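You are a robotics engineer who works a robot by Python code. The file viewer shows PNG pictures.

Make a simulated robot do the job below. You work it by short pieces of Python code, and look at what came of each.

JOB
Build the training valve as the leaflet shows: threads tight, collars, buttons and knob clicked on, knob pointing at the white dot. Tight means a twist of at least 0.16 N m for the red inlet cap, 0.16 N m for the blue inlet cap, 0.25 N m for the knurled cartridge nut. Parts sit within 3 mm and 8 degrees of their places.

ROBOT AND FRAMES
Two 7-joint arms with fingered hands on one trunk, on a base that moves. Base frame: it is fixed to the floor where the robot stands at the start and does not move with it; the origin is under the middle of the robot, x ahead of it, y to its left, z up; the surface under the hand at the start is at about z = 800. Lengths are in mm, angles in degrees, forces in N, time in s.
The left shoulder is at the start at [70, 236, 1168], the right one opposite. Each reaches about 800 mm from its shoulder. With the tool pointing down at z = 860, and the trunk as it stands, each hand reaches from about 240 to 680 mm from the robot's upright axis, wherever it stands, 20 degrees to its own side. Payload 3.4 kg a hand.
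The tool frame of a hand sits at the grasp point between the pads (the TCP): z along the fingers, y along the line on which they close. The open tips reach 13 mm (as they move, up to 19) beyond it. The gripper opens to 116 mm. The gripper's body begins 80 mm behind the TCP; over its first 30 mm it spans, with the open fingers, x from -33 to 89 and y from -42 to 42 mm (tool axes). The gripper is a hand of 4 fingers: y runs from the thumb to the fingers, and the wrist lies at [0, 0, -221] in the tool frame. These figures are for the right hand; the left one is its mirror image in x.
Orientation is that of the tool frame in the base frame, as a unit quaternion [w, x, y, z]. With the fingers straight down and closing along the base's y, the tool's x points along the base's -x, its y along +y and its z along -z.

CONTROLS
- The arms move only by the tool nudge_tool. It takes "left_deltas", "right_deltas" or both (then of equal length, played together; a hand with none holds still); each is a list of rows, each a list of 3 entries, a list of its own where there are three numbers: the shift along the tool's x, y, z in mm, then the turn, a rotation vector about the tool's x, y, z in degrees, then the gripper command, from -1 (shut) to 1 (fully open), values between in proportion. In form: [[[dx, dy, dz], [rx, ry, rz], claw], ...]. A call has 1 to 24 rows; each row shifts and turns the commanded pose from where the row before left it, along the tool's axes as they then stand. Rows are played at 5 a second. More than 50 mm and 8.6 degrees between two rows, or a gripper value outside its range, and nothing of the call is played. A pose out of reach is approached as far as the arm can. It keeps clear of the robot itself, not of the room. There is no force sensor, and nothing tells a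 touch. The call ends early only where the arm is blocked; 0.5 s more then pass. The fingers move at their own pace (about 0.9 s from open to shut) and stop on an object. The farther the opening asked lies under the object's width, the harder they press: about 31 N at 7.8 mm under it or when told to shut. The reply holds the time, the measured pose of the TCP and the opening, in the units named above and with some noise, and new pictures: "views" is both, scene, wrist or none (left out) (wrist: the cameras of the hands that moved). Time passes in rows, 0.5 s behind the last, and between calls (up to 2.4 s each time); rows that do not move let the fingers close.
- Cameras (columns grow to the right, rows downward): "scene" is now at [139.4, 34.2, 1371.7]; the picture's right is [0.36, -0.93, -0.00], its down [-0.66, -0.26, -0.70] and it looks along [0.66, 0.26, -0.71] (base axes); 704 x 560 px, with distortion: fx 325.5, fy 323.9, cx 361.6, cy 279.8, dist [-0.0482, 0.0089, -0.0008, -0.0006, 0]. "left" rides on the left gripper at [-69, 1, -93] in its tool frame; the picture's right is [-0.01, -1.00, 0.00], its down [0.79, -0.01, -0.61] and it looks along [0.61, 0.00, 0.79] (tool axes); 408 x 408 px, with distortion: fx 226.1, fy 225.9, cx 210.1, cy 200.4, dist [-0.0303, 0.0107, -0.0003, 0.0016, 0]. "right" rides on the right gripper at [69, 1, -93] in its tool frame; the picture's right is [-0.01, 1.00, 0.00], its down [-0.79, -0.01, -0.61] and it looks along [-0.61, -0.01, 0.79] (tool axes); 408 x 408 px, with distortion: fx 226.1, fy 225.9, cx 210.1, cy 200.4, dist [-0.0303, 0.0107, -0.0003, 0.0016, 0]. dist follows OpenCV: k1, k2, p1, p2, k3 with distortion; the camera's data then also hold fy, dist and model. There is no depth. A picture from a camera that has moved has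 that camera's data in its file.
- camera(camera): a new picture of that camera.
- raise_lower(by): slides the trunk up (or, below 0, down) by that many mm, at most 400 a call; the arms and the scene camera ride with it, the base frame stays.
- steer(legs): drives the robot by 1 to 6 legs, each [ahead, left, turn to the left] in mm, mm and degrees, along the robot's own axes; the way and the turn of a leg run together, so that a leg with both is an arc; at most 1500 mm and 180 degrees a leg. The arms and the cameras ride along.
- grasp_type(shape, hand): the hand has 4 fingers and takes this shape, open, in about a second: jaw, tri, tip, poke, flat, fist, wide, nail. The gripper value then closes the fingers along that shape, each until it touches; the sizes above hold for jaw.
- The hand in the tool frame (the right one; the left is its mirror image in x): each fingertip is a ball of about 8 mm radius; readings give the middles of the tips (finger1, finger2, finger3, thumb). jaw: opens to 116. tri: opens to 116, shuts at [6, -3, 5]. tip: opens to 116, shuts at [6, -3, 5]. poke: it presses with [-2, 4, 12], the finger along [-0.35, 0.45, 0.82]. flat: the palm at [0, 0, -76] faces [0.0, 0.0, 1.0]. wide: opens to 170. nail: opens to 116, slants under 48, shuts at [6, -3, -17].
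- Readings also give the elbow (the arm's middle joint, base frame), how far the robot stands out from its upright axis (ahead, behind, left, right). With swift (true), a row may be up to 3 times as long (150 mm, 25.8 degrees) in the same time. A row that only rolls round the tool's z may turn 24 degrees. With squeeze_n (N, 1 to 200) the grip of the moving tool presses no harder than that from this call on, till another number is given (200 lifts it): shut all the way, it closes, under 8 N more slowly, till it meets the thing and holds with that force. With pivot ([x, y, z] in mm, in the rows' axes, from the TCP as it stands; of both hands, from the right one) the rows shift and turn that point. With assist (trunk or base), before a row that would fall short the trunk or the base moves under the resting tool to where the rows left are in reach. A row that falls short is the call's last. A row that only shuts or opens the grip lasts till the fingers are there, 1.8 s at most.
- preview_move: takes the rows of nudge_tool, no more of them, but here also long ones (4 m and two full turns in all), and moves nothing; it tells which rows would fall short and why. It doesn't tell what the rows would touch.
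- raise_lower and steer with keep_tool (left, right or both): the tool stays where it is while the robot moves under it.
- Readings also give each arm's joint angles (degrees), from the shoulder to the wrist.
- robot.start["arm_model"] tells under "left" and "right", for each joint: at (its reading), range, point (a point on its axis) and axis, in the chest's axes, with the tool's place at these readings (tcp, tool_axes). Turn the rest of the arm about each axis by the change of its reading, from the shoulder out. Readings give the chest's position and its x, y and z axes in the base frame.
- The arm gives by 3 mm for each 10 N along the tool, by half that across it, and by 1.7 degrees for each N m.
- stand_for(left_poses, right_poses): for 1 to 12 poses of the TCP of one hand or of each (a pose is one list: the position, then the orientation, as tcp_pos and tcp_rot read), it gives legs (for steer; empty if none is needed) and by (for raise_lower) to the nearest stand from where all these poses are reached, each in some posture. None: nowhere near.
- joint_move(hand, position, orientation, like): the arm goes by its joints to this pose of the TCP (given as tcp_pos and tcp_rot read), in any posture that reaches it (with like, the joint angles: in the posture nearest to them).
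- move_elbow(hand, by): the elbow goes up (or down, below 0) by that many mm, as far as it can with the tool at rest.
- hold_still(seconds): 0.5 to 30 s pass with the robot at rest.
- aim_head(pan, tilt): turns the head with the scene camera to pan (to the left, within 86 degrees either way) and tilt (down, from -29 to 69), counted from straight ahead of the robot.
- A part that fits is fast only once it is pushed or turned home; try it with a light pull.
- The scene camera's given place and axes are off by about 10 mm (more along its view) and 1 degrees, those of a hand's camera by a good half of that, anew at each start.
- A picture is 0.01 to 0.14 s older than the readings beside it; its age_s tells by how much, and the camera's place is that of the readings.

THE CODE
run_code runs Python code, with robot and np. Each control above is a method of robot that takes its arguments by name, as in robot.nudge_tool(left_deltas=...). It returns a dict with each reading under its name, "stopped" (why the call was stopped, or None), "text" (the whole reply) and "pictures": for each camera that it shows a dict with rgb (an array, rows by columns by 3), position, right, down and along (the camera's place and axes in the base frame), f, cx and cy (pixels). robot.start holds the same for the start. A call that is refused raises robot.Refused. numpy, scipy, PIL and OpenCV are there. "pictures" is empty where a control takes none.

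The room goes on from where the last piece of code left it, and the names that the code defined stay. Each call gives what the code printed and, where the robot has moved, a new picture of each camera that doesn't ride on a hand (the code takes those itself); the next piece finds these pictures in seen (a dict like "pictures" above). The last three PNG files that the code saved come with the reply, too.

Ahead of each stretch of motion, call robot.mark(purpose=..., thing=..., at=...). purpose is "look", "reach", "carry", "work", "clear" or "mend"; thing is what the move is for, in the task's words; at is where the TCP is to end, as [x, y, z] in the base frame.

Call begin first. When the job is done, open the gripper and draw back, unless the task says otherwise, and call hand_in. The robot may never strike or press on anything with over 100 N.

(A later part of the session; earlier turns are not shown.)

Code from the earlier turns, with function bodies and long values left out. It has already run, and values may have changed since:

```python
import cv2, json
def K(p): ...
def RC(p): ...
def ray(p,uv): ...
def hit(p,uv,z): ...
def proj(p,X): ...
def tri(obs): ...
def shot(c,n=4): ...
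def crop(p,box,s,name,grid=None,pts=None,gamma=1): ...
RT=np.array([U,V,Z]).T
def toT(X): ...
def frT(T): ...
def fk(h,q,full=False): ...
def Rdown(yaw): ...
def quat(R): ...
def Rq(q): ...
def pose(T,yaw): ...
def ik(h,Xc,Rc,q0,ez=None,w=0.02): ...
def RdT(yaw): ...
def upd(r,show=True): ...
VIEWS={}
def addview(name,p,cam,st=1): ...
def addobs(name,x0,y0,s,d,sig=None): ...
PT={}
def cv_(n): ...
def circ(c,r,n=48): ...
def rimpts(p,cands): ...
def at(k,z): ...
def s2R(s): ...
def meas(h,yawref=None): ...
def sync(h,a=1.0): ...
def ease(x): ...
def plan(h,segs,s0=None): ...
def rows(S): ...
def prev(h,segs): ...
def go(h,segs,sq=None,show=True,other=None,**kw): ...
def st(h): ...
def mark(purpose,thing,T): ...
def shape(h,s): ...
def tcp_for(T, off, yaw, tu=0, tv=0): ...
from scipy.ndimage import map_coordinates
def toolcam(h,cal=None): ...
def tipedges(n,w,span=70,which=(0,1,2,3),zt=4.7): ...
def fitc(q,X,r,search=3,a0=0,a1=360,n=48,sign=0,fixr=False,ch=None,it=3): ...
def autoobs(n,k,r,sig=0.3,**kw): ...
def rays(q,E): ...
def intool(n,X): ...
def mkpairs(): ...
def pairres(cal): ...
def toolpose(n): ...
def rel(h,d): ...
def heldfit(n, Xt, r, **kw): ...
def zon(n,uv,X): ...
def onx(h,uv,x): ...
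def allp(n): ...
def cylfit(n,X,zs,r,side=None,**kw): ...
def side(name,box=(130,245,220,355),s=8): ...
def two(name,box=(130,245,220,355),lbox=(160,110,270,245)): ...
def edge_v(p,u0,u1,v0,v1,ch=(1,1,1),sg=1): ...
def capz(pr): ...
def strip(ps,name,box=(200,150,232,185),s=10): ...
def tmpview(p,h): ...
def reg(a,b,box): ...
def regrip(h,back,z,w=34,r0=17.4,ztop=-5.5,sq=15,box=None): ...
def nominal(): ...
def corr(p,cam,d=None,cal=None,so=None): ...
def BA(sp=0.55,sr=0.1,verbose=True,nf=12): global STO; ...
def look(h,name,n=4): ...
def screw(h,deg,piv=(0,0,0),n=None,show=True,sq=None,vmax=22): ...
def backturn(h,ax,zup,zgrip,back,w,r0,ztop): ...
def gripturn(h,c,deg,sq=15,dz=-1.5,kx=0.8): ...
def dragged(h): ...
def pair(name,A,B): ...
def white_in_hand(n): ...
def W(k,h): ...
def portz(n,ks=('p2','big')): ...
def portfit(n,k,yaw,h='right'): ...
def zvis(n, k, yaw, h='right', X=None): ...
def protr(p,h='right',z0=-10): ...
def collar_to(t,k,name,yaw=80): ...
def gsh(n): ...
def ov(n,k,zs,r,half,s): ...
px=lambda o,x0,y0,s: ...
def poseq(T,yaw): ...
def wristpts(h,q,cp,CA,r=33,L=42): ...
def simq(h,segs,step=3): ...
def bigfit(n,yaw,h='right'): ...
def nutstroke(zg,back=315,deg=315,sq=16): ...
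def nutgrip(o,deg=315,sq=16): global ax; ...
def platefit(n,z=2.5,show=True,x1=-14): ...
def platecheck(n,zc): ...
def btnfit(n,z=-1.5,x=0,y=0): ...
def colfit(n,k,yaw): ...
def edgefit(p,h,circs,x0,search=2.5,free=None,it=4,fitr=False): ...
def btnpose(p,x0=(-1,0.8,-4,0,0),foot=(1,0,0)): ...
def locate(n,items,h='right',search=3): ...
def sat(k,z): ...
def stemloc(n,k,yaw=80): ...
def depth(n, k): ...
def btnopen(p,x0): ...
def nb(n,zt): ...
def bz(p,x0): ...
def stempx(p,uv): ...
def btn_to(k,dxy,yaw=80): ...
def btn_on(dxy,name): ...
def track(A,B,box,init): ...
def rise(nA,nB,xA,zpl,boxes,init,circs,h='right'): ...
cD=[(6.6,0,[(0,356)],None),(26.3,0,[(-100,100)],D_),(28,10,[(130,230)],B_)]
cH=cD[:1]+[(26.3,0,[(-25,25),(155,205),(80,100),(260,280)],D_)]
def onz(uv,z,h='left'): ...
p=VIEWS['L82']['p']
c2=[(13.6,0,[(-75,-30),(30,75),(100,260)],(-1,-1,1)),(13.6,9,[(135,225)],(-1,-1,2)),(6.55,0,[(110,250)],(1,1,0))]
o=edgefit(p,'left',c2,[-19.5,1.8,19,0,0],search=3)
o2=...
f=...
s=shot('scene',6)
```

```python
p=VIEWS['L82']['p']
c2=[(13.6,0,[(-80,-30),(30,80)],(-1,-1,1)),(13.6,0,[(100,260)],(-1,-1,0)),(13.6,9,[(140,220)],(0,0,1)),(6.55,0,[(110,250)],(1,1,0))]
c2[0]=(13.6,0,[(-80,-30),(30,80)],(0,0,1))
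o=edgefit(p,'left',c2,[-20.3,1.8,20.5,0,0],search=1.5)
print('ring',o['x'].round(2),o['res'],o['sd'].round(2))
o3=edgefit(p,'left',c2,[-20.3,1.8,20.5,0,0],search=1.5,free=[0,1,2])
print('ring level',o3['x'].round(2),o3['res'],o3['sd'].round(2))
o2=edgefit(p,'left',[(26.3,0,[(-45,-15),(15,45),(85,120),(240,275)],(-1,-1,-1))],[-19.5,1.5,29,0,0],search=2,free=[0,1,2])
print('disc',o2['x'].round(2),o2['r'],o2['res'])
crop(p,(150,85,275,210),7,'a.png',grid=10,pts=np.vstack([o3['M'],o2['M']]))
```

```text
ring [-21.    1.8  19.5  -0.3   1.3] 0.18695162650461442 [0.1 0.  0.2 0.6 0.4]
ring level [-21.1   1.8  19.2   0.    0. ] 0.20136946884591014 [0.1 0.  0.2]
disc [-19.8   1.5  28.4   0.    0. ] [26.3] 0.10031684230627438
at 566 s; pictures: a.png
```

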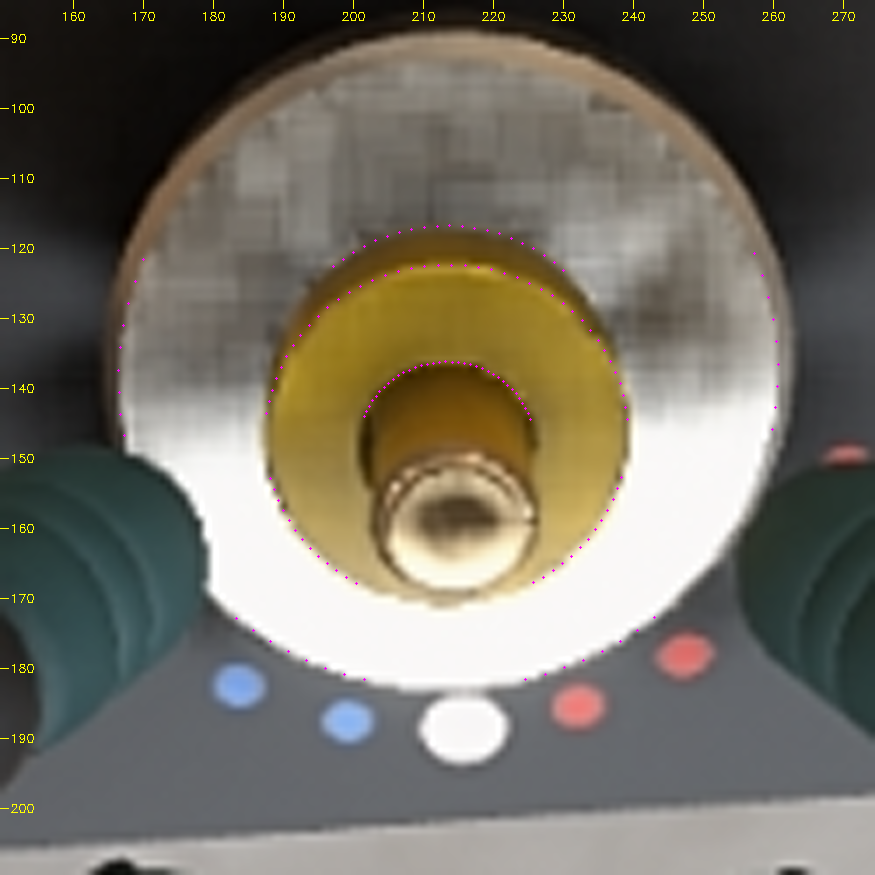

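```python
p=look('right','R79',6)
crop(p,(140,95,260,215),7,'a.png',grid=10,gamma=.55)
crop(p,(0,0,408,408),2,'b.png',gamma=.8)
st('right')
prev('left',[dict(z=940,n=3),dict(p=[440,200,945],yaw=-225,w=60,ov=1)])
```

```text
right t=565.9 at [709.29, -302.38, 875.5, 45.14, 0.38, -0.15] err [0.9, -0.97, 1.5, 0.14, 0.38, -0.15] w 60.7 q [50.2, 44.5, -81.2, 90.1, -118.8, 70.6, 92.9] el [500.0, -496.0, 1210.0] chest z 1344.0
   tips [[18.6, 38.2, 4.2], [-18.9, 37.6, 3.6], [-19.0, -39.2, 4.9], [18.4, -38.8, 5.1]]
10 rows; max 33.4 7.7
left hand would fall short: row 7, 8, 9, 10 (row 7: joint 4 at its end (1 is at the shoulder); short by 16.0 mm and 4.0 degrees; the last pose is in reach with the trunk moved by 50.0 mm; with assist the robot looks for a place from which the rows are in reach)
left fingertips at the last pose, as now bent (base frame): [[308.0, 330.0, 942.0], [343.0, 314.0, 941.0], [364.0, 362.0, 941.0], [330.0, 377.0, 942.0]]
at 566 s; pictures: scene, a.png, b.png
```

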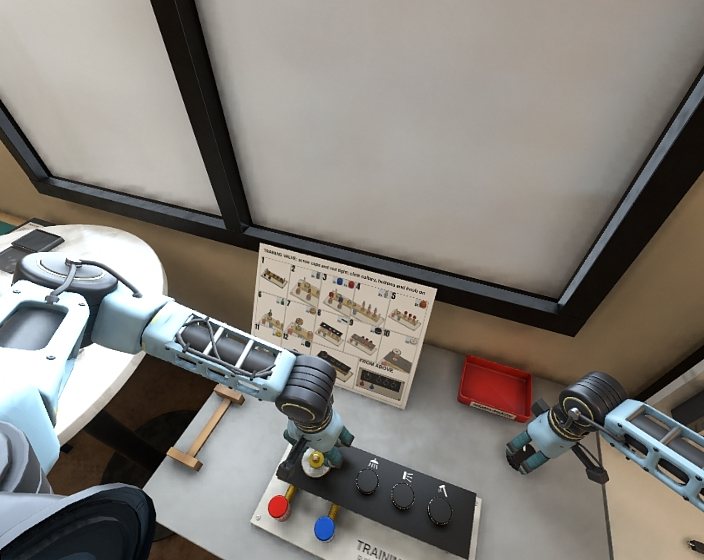

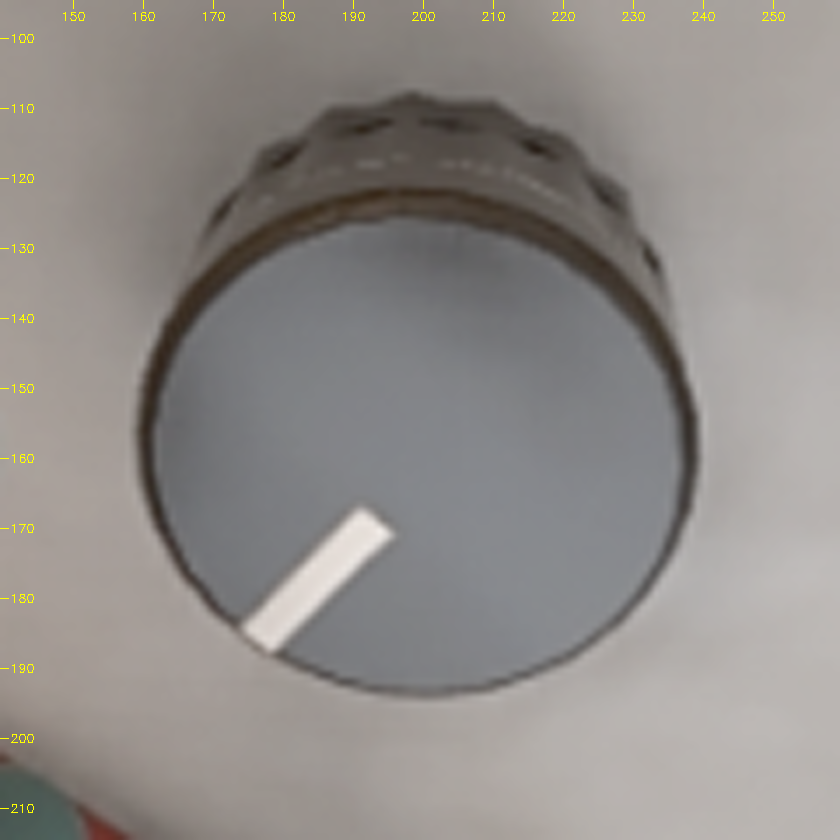

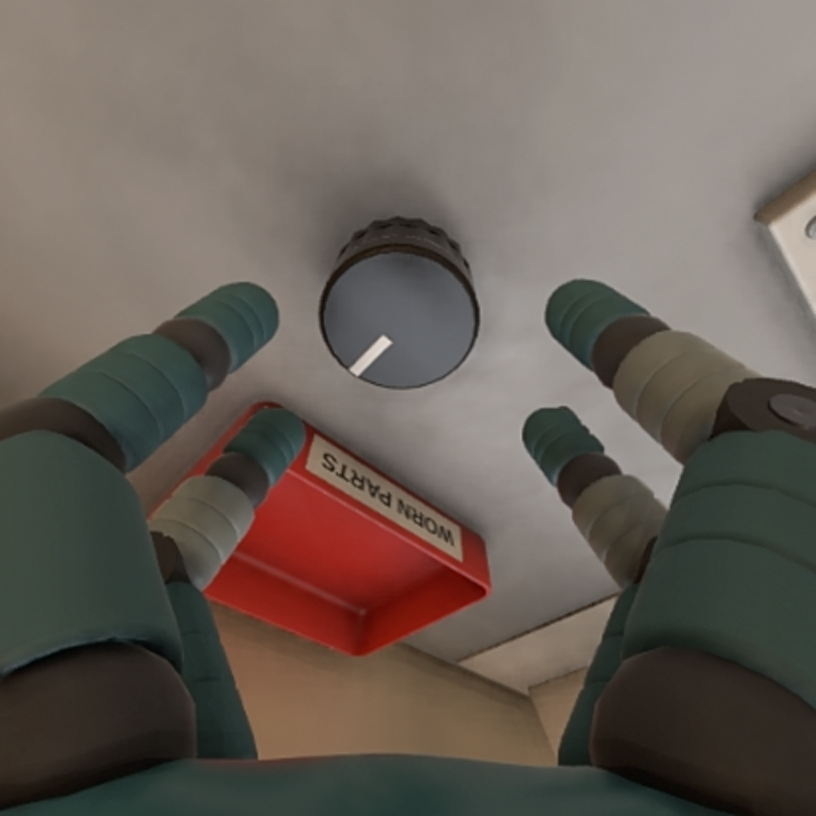

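```python
p=VIEWS['R79']['p']
for z in (41,43,45):
    o=edgefit(p,'right',[(26,0,[(0,356)],(-1,-1,-1))],[*onz((199,159),z,'right')[:2],z,0,0],search=1.5,free=[0,1],fitr=True)
    print(z,o['x'].round(2),o['r'],o['res'])
print(onz((193.5,168.7),43,'right'),onz((176,186),43,'right'))
print([k for k in VIEWS if k[0]=='R'][-6:], [k for k in PT if 'k' in k])
crop(p,(140,95,260,215),7,'a.png',grid=10,gamma=.55,pts=o['M'])
for tgt,yaw in (([480,250,930],-248),([490,255,930],-250),([500,250,935],-254)):
    prev('left',[dict(z=938,n=3),dict(p=tgt,yaw=yaw,w=70,ov=1)])
```

```text
41 [-0.9 -4.8 41.   0.   0. ] [26.6] 0.516884340940287
43 [-2.  -4.9 43.   0.   0. ] [26.9] 0.4316354975965385
45 [-3.9 -6.8 45.   0.   0. ] [27.2] 0.6249682693358165
[-9.4 -9.1 43. ] [-23.2 -22.2  43. ]
['R76', 'R77a', 'R77b', 'R77c', 'R78', 'R79'] ['kline']
15 rows; max 23.0 7.6
every row is in reach
left fingertips at the last pose, as now bent (base frame): [[323.0, 403.0, 928.0], [349.0, 375.0, 927.0], [387.0, 411.0, 927.0], [362.0, 438.0, 927.0]]
15 rows; max 23.0 7.8
every row is in reach
left fingertips at the last pose, as now bent (base frame): [[330.0, 412.0, 928.0], [355.0, 384.0, 927.0], [394.0, 418.0, 927.0], [370.0, 446.0, 927.0]]
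16 rows; max 20.3 7.7
every row is in reach
left fingertips at the last pose, as now bent (base frame): [[341.0, 413.0, 933.0], [364.0, 383.0, 932.0], [406.0, 415.0, 932.0], [383.0, 444.0, 932.0]]
at 566 s; pictures: scene, a.png
```

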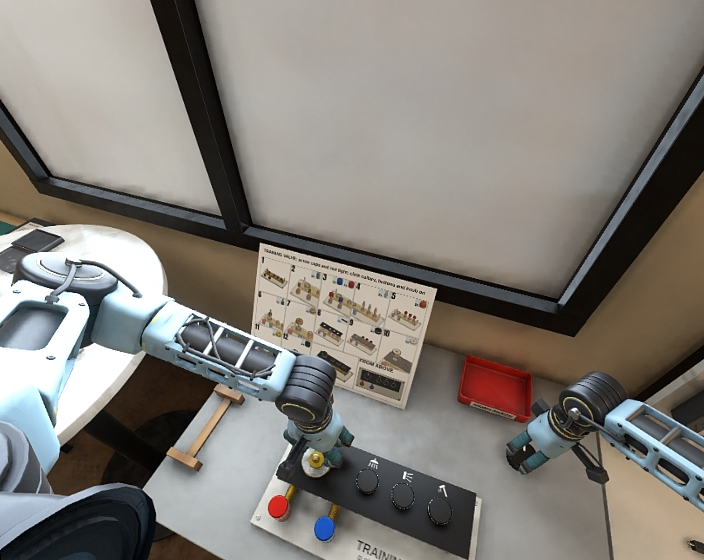

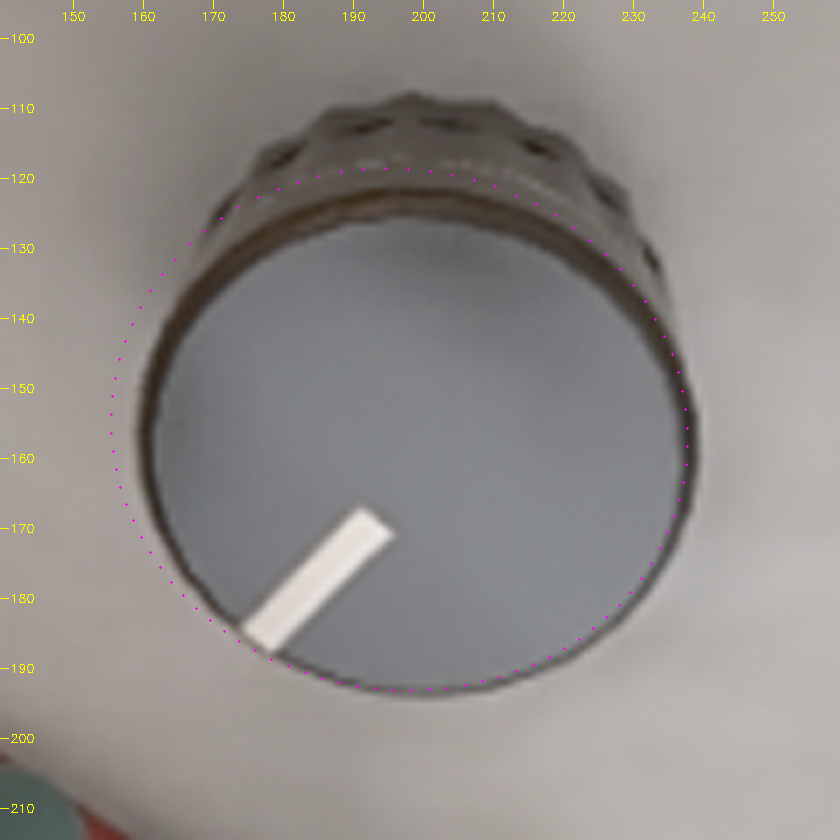

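```python
p=VIEWS['R79']['p']
for z in (41,43,45):
    a=onz((198,125.3),z,'right');b=onz((200,193),z,'right');c=(a+b)/2;r=np.linalg.norm(a-b)/2
    o=edgefit(p,'right',[(r,0,[(0,356)],(-1,-1,-1))],[*c[:2],z,0,0],search=1.2,free=[0,1],fitr=True)
    print(z,c.round(1),r.round(1),o['x'].round(2),o['r'],o['res'])
    # foot on the table
    o2=edgefit(p,'right',[(27,0,[(-50,50)],(1,1,1))],[o['x'][0],o['x'][1],74.5,0,0],search=3,free=[1],fitr=True)
    print('   foot',o2['x'].round(2),o2['r'],o2['res'])
crop(p,(140,95,260,215),7,'a.png',grid=10,gamma=.55,pts=np.vstack([o['M'],o2['M']]))
```

```text
41 [-3.7 -5.  41. ] 24.3 [-3.8 -4.9 41.   0.   0. ] [24.2] 0.15010235146076772
   foot [-3.8 -5.1 74.5  0.   0. ] [25.2] 0.3791982363834858
43 [-4.7 -5.1 43. ] 24.7 [-4.8 -5.  43.   0.   0. ] [24.5] 0.15010235344603046
   foot [-4.8 -5.2 74.5  0.   0. ] [26.] 0.4495361157074935
45 [-5.8 -5.3 45. ] 25.1 [-5.9 -5.2 45.   0.   0. ] [24.9] 0.15010235309598308
   foot [-5.9 -5.  74.5  0.   0. ] [27.] 0.34809766949239085
at 566 s; pictures: a.png
```

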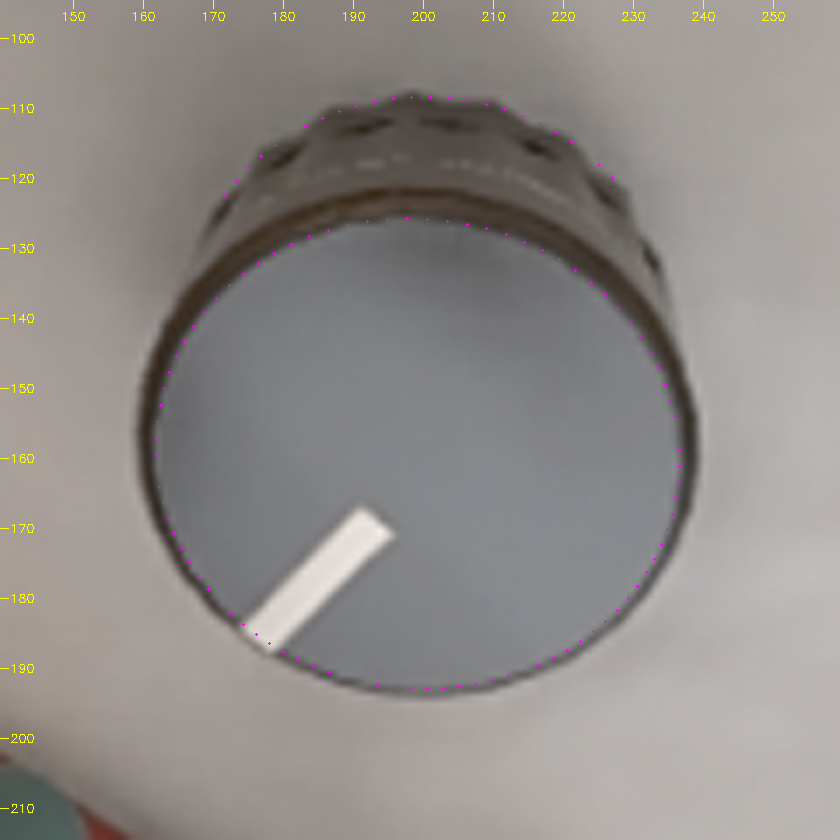

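```python
mark('clear','yellow ring',[485,250,930])
go('left',[dict(z=938,n=3),dict(p=[485,250,930],yaw=-249,w=80,ov=1)])
t=rel('right',[-5,-5,45.3]);print(t)
mark('reach','knob',t)
go('right',[dict(p=[t[0],t[1]],n=2),dict(z=t[2],w=54,n=5,ov=2)])
p=look('right','R80',6)
crop(p,(0,0,408,408),2,'b.png',gamma=.8)
pl=look('left','L83',6)
crop(pl,(0,0,408,408),2,'a.png',gamma=.8)
```

```text
left t=569.4 at [482.99, 249.8, 931.2, -249.0, 0.0, 0.16] err [-2.01, -0.2, 1.2, 0.0, 0.0, 0.16] w 79.3 q [69.8, 99.9, -120.5, 138.2, 50.1, -56.2, -108.8] el [309.0, 423.0, 1339.0] chest z 1345.2
   tips [[-19.3, 47.3, 4.6], [19.5, 47.6, 5.4], [19.4, -48.3, 5.7], [-17.7, -47.6, 5.7]]
[ 715.5 -301.4  828.7]
right t=570.9 at [716.34, -301.91, 831.2, 45.14, 0.25, -0.06] err [0.88, -0.5, 2.5, 0.14, 0.25, -0.06] w 53.6 q [47.5, 39.0, -82.3, 79.5, -120.0, 65.3, 89.4] el [507.0, -475.0, 1189.0] chest z 1345.2
   tips [[19.6, 35.7, 3.8], [-19.3, 33.4, 4.7], [-18.1, -34.7, 5.6], [18.3, -35.1, 5.5]]
at 571 s; pictures: scene, b.png, a.png
```

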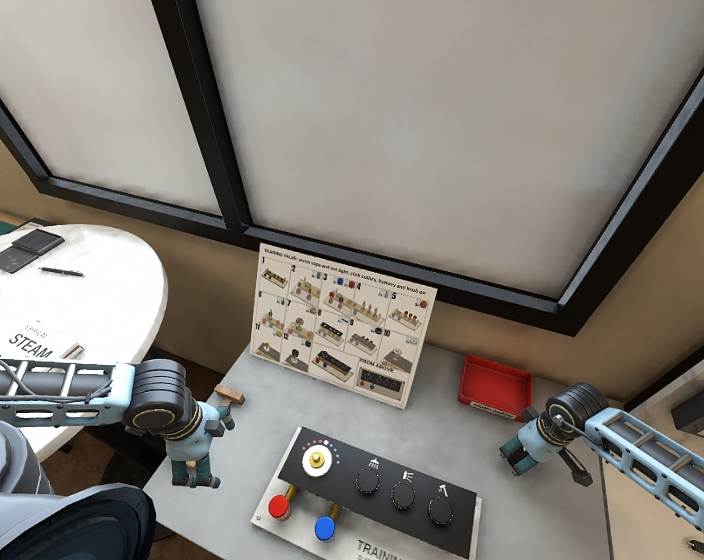

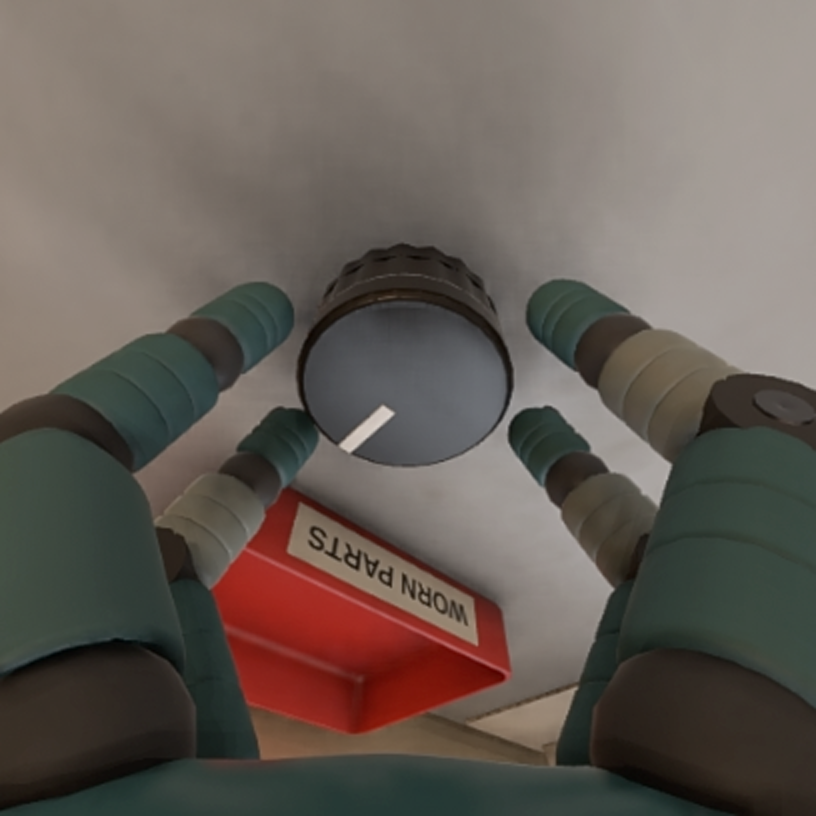

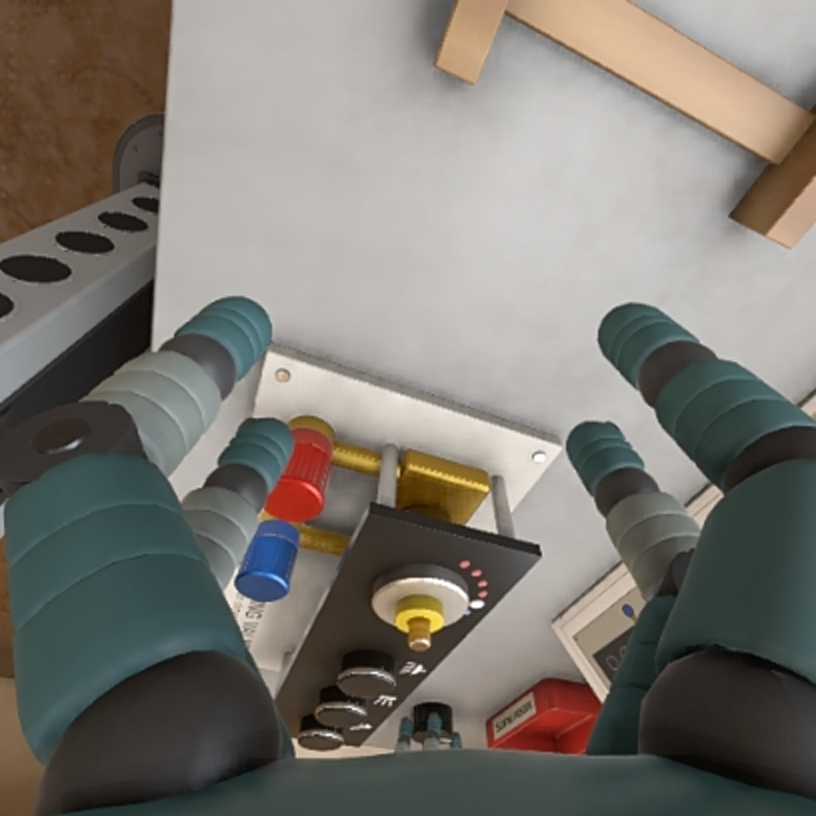

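```python
p=VIEWS['R80']['p']
for z in (-3,-1,1):
    a=onz((202,152),z,'right');b=onz((204,232),z,'right');c=(a+b)/2;r=np.linalg.norm(a-b)/2
    o=edgefit(p,'right',[(r,0,[(0,356)],(-1,-1,-1))],[*c[:2],z,0,0],search=1.5,free=[0,1],fitr=True)
    print(z,c.round(1),r.round(1),o['x'].round(2),o['r'],o['res'])
crop(p,(130,110,280,245),6,'a.png',grid=10,gamma=.55,pts=o['M'])
crop(VIEWS['L83']['p'],(175,270,245,340),12,'b.png',grid=10,gamma=.8)
```

```text
-3 [ 0.9 -1.1 -3. ] 23.6 [ 1.4 -1.6 -3.   0.   0. ] [24.] 0.2146471710775196
-1 [-0.6 -1.2 -1. ] 24.2 [-0.1 -1.7 -1.   0.   0. ] [24.6] 0.2146470975499159
1 [-2.1 -1.3  1. ] 24.7 [-1.6 -1.8  1.   0.   0. ] [25.1] 0.21464714596143272
at 571 s; pictures: a.png, b.png
```

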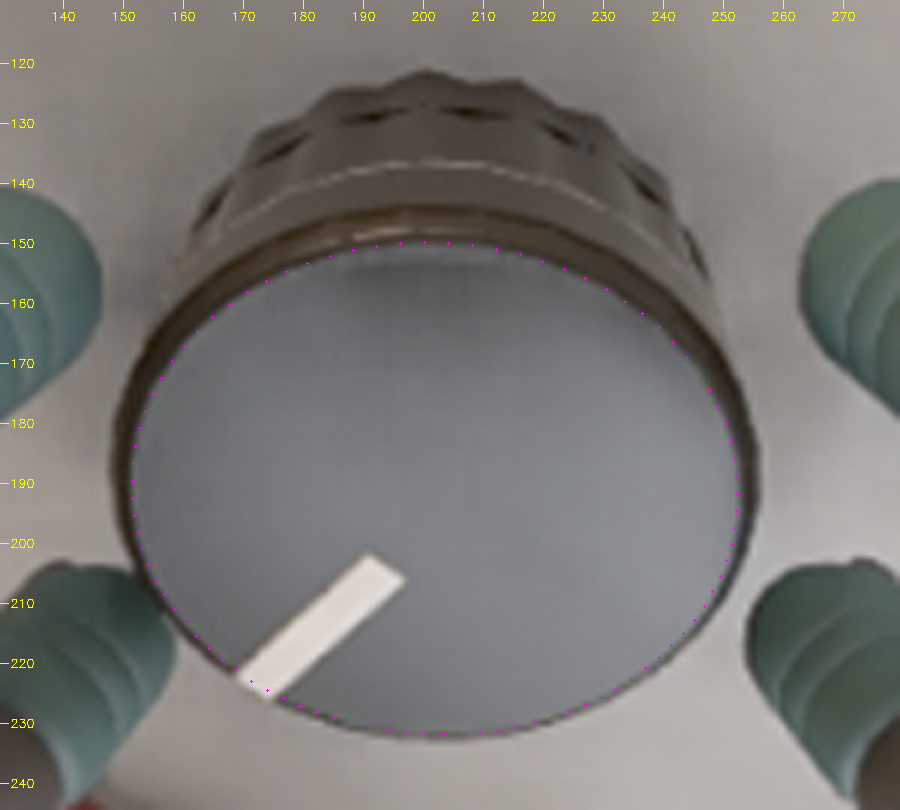

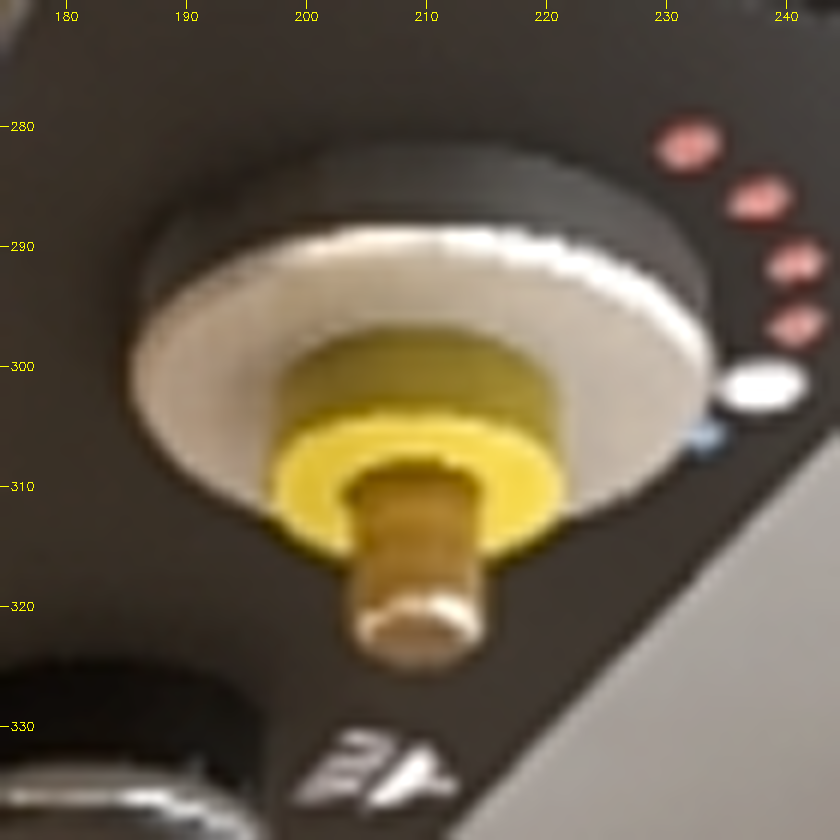

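```python
t=rel('right',[0,-1.5,1.0])
go('right',[dict(p=t,n=2),dict(w=44,n=2,ov=2),dict(w=0,n=1),dict(n=3)],sq=18)
p=look('right','R81',6)
def kfit(n,x0=(0,0,-2),free=(0,1,2),r=24.55,search=2.0):
    p=VIEWS[n]['p']
    o=edgefit(p,'right',[(r,0,[(0,356)],(-1,-1,-1))],[*x0,0,0],search=search,free=list(free))
    print(n,'knob top',o['x'].round(2).tolist(),'res %.2f'%o['res'],o['sd'].round(2))
    return o
o=kfit('R81');o5=kfit('R81',o['x'][:3],free=range(5),search=1)
crop(p,(130,110,280,245),6,'a.png',grid=10,gamma=.55,pts=o['M'])
```

```text
right t=573.2 at [716.62, -302.02, 828.9, 45.14, 0.38, -0.15] err [0.1, 0.45, 1.2, 0.14, 0.38, -0.15] w 38.2 q [47.5, 38.8, -82.2, 78.9, -119.9, 65.1, 89.0] el [506.0, -473.0, 1194.0] chest z 1345.2
   tips [[19.2, 26.0, 3.7], [-19.5, 25.8, 3.2], [-18.8, -24.9, 3.4], [18.9, -25.8, 4.0]]
R81 knob top [1.15, -0.15, -3.35, 0.0, 0.0] res 0.20 [0.1 0.  0.1]
R81 knob top [1.47, -0.12, -3.59, 0.24, 1.56] res 0.19 [0.1 0.  0.2 0.2 0.2]
at 573 s; pictures: scene, a.png
```

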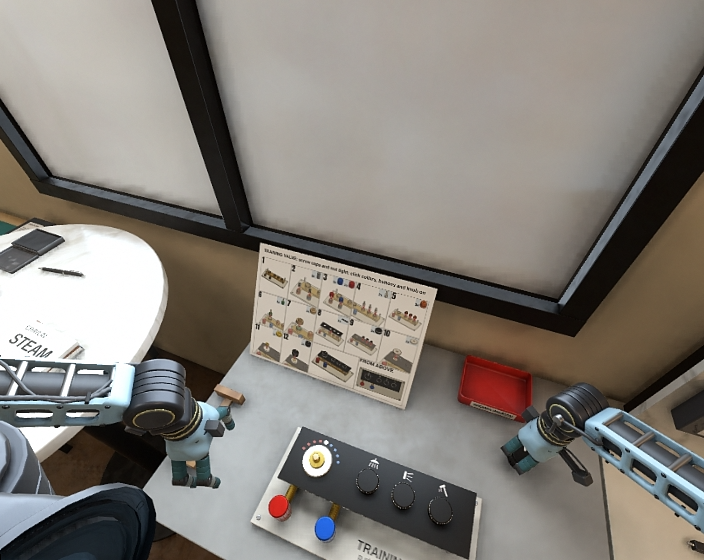

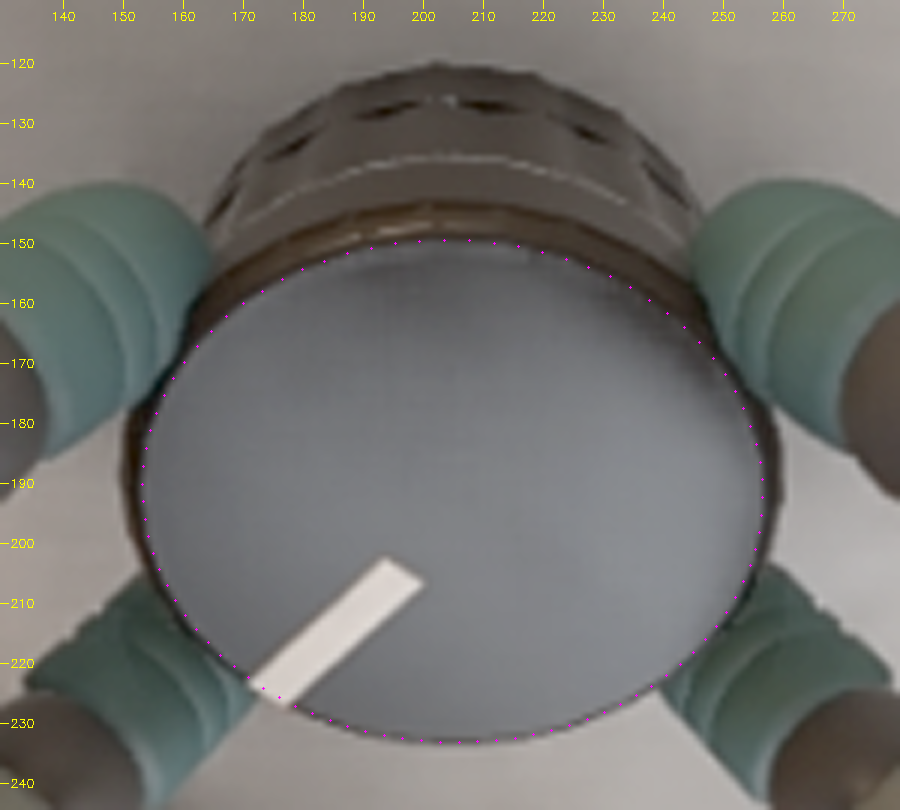

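```python
def kline(n,ztop):
    p=VIEWS[n]['p'];A=p['rgb'].astype(float).sum(2)
    t=toolcam('right');c=kfit(n,KX)['x'][:3]
    out=[]
    # angular centroid of brightness at several radii
    for r in (10,13,16,19,22):
        an=np.radians(np.arange(-170,-100,.25));P=proj(t,c+np.c_[r*np.cos(an),r*np.sin(an),0*an])
        g=map_coordinates(A,[P[:,1],P[:,0]],order=1);g=np.clip(g-(g.max()+np.median(g))/2,0,None)
        out.append(np.degrees((g*an).sum()/g.sum()))
    return np.array(out)
KX=o['x'][:3].copy()
a=kline('R81',KX[2]);print(a.round(1),'table dir at yaw 45:',(225-a.mean())%360)
segs=[dict(z=953,n=7),dict(p=[546.5,81.4],yaw=43.5,n=17,ov=5)]
prev('right',segs)
for s in plan('right',segs)[::2]: print(s.round(1))
```

```text
R81 knob top [1.15, -0.15, -3.35, 0.0, 0.0] res 0.20 [0.1 0.  0.1]
[-138.4 -138.6 -137.9 -137.8 -137.8] table dir at yaw 45: 3.1106033247019127
19 rows; max 38.7 0.1
every row is in reach
right fingertips at the last pose, as now bent (base frame): [[449.0, 269.0, 952.0], [466.0, 303.0, 952.0], [511.0, 282.0, 952.0], [496.0, 247.0, 951.0]]
[ 716.5 -302.5  827.7   45.     0.     0.     0. ]
[ 716.5 -302.5  851.3   45.     0.     0.     0. ]
[ 710.8 -289.5  904.3   44.9    0.     0.     0. ]
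[ 694.3 -252.4  946.8   44.8    0.     0.     0. ]
[ 669.4 -196.1  953.    44.6    0.     0.     0. ]
[ 639.4 -128.2  953.    44.3    0.     0.     0. ]
[608.2 -58.  953.   44.    0.    0.    0. ]
[580.3   5.1 953.   43.8   0.    0.    0. ]
[559.2  52.7 953.   43.6   0.    0.    0. ]
[547.9  78.1 953.   43.5   0.    0.    0. ]
at 573 s; pictures: scene
```

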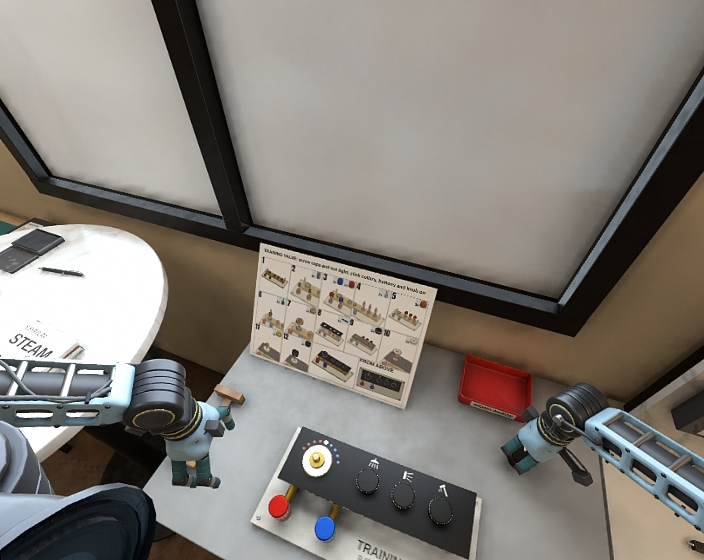

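```python
mark('carry','knob',[547.9,81.4,920])
go('right',[dict(z=953,n=7),dict(p=[546.7,81.6],yaw=42.5,n=17,ov=5)])
p=look('right','R82',6);o=kfit('R82',KX)
pl=look('left','L84',6)
crop(p,(0,0,408,408),2,'a.png',gamma=.7)
crop(pl,(160,265,260,385),8,'b.png',grid=10,gamma=.7)
```

```text
right t=577.7 at [549.89, 81.71, 955.8, 42.41, 0.13, -0.09] err [3.19, 0.11, 2.8, -0.09, 0.13, -0.09] w 37.9 q [51.2, -15.2, -89.3, 77.9, -129.2, 92.3, 139.2] el [533.0, -226.0, 1183.0] chest z 1343.9
   tips [[18.9, 25.1, 4.1], [-19.5, 25.8, 3.2], [-18.8, -24.9, 3.4], [18.9, -25.8, 4.0]]
R82 knob top [1.49, -0.38, -3.8, 0.0, 0.0] res 0.29 [0.1 0.  0.1]
at 578 s; pictures: scene, a.png, b.png
```

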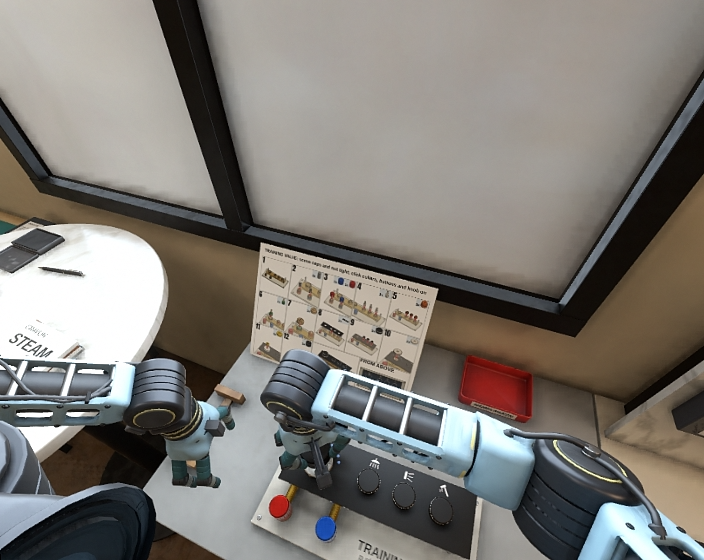

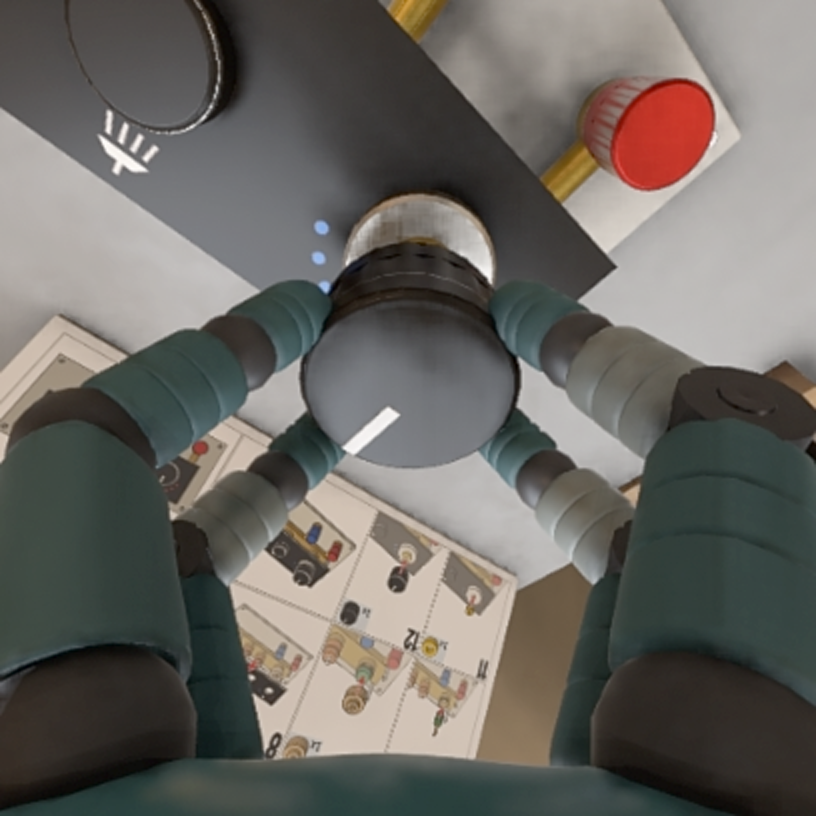

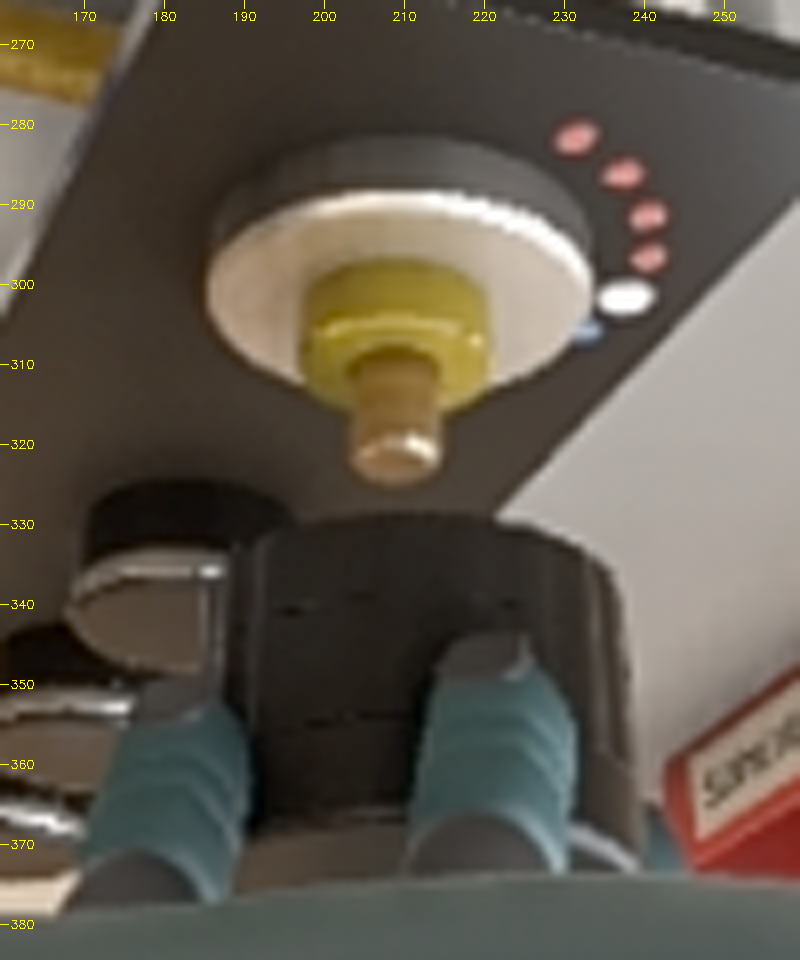

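```python
def sil(n,rows_,x0,sign,sr=2.5,ch=(1,1,1)):
    p=VIEWS[n]['p'];A=p['rgb'].astype(float)@np.array(ch,float);out=[]
    for y in rows_:
        xc=x0(y) if callable(x0) else x0
        xs=np.arange(xc-sr-1.5,xc+sr+1.5,.1);pr=map_coordinates(A,[0*xs+y,xs],order=1);g=sign*np.gradient(cv2.GaussianBlur(pr[None],(25,1),4)[0])
        out.append((xs[np.argmax(g[15:-15])+15],y))
    return np.array(out)
def azim(n,P):
    q=cv_(n);D=rays(q,P)@RT if False else rays(q,P);D=np.array([RT.T@d for d in D]);return np.degrees(np.arctan2(D[:,1],D[:,0]))
n='L84';q=cv_(n);C=toT(q['position']);print('cam',C.round(1))
sl=sil(n,range(316,321),203.5,1,ch=(1,0,-1));sr_=sil(n,range(316,321),214.7,-1,ch=(1,0,-1))
kl=sil(n,range(338,348),187.5,-1,1.2);kr=sil(n,range(342,356),lambda y:237+(y-342)*.1,1)
dl=sil(n,range(299,303),185.5,1);dr=sil(n,range(298,301),233.7,-1,1.2)
for nm,a,b in (('stem',sl,sr_),('knob',kl,kr),('disc',dl,dr)):
    A1,A2=azim(n,a),azim(n,b);d=np.linalg.norm(C[:2]-[547.1,80.6])
    print(nm,A1.mean().round(2),A1.std().round(2),A2.mean().round(2),A2.std().round(2),'mid',((A1.mean()+A2.mean())/2).round(2),'lat mm',(np.radians((A1.mean()+A2.mean())/2+69)*d).round(2),'r',(d*np.sin(np.radians(abs(A1.mean()-A2.mean())/2))).round(2))
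crop(VIEWS[n]['p'],(170,280,250,375),10,'b.png',grid=10,gamma=.55,pts=np.vstack([sl,sr_,kl,kr,dl,dr]))
p=VIEWS['R82']['p']
for z in (66,67.5,69):
    o=edgefit(p,'right',[(26.3,0,[(-75,-20),(20,80)],(-1,-1,-1))],[0,1,z,0,0],search=3,free=[0,1]);print(z,o['x'].round(2),o['res'])
crop(p,(150,85,270,165),8,'a.png',grid=10,gamma=.6,pts=o['M'])
```

```text
cam [ 452.5  315.1 1024. ]
stem -69.71 0.09 -66.82 0.18 mid -68.26 lat mm 3.25 r 6.38
knob -73.18 0.03 -61.77 0.09 mid -67.47 lat mm 6.74 r 25.14
disc -74.55 0.02 -61.83 0.02 mid -68.19 lat mm 3.57 r 28.0
66 [ 2.4  1.4 66.   0.   0. ] 0.18665185884126123
67.5 [ 2.1  1.4 67.5  0.   0. ] 0.10998238163432658
69 [ 1.9  1.4 69.   0.   0. ] 0.1869375284772702
at 578 s; pictures: b.png, a.png
```

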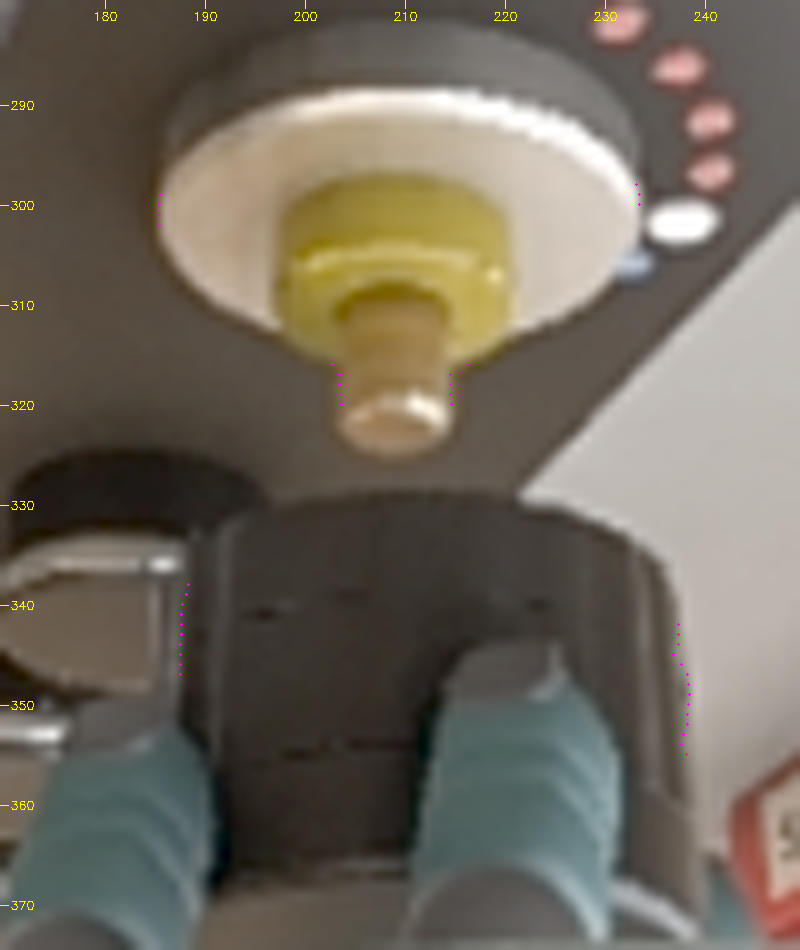

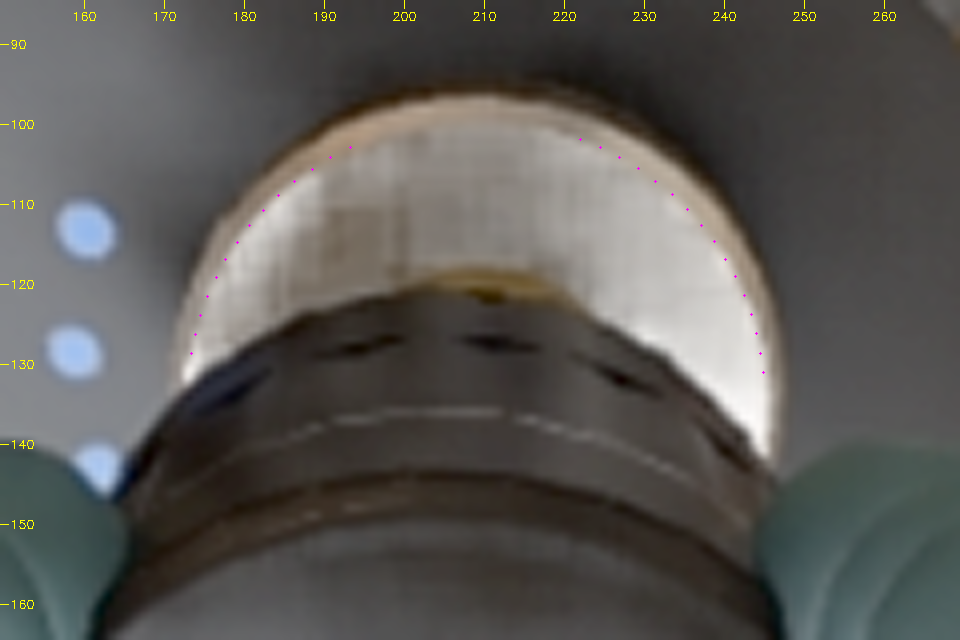

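```python
def ang(c,uv,z,h): 
    d=onz(uv,z,h)[:2]-np.array(c);return np.degrees(np.arctan2(d[1],d[0])),np.linalg.norm(d)
c=(-19.6,1.1)
for nm,uv in (('r2',(247.3,178)),('r1',(232.2,185.5)),('w',(215.8,188.5)),('b1',(199.3,187.6)),('b2',(183.7,182.5))):
    print(nm,np.round(ang(c,uv,41,'left'),1))
c=(2.3,2.1)
for nm,uv in (('b4',(160.3,113.3)),('b3',(158.7,128.6))):
    print(nm,np.round(ang(c,uv,80,'right'),1))
# plate's long edge nearest the robot
a=onz((196,6),80,'right');b=onz((307.5,133.5),80,'right');d=b-a;print('edge dir (tool)',np.degrees(np.arctan2(d[1],d[0])))
print(kline('R82',0).round(1))
crop(VIEWS['R82']['p'],(180,0,320,150),6,'a.png',grid=10,gamma=.7,pts=[(196,6),(307.5,133.5)])
```

```text
r2 [-38.7  38.1]
r1 [-21.2  38.7]
w [-3.7 38.9]
b1 [13.5 39.3]
b2 [30.4 39.5]
b4 [-68.8  39.2]
b3 [-86.   39.4]
edge dir (tool) 132.7066985624405
R82 knob top [1.49, -0.38, -3.8, 0.0, 0.0] res 0.29 [0.1 0.  0.1]
[-138.8 -138.3 -137.9 -137.8 -137.8]
at 578 s; pictures: a.png
```

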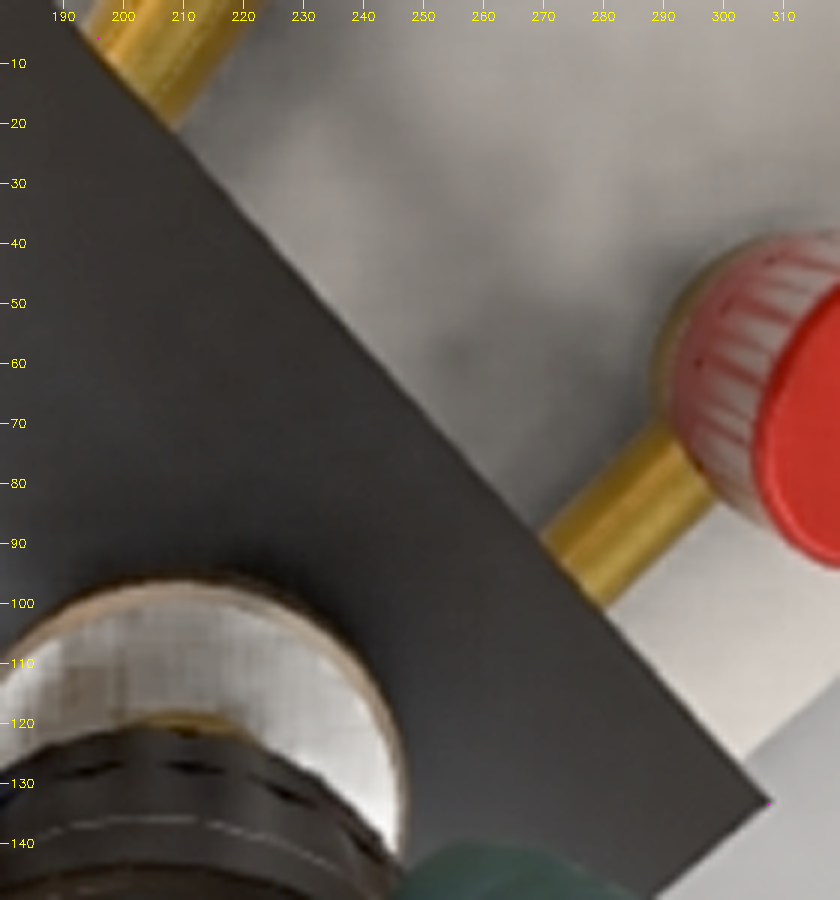

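```python
go('right',[dict(du=-2.5,dv=0.9,dyaw=-0.3,n=3),dict(dz=-15,n=4,ov=3)])
p=look('right','R83',6);o=kfit('R83',KX)
pl=look('left','L85',6)
for z in (51,52.5,54):
    o=edgefit(p,'right',[(26.3,0,[(-65,-15),(15,70)],(-1,-1,-1))],[1,0,z,0,0],search=3,free=[0,1]);print(z,o['x'].round(2),o['res'])
crop(p,(140,85,280,175),7,'a.png',grid=10,gamma=.6,pts=o['M'])
crop(pl,(170,275,250,370),10,'b.png',grid=10,gamma=.55)
```

```text
right t=579.2 at [545.5, 82.03, 940.7, 42.41, 0.13, -0.09] err [1.3, -0.47, 2.7, 0.21, 0.13, -0.09] w 37.9 q [49.9, -15.6, -90.8, 76.1, -130.1, 90.2, 139.0] el [530.0, -225.0, 1178.0] chest z 1343.9
   tips [[18.9, 25.1, 4.1], [-19.5, 25.8, 3.2], [-18.8, -24.9, 3.4], [18.9, -25.8, 4.0]]
R83 knob top [1.43, -0.42, -3.74, 0.0, 0.0] res 0.25 [0.1 0.  0.1]
51 [ 1.8 -1.4 51.   0.   0. ] 0.21440336833742993
52.5 [ 1.5 -1.5 52.5  0.   0. ] 0.20853744638658633
54 [ 1.2 -1.6 54.   0.   0. ] 0.26659524230578435
at 579 s; pictures: scene, a.png, b.png
```

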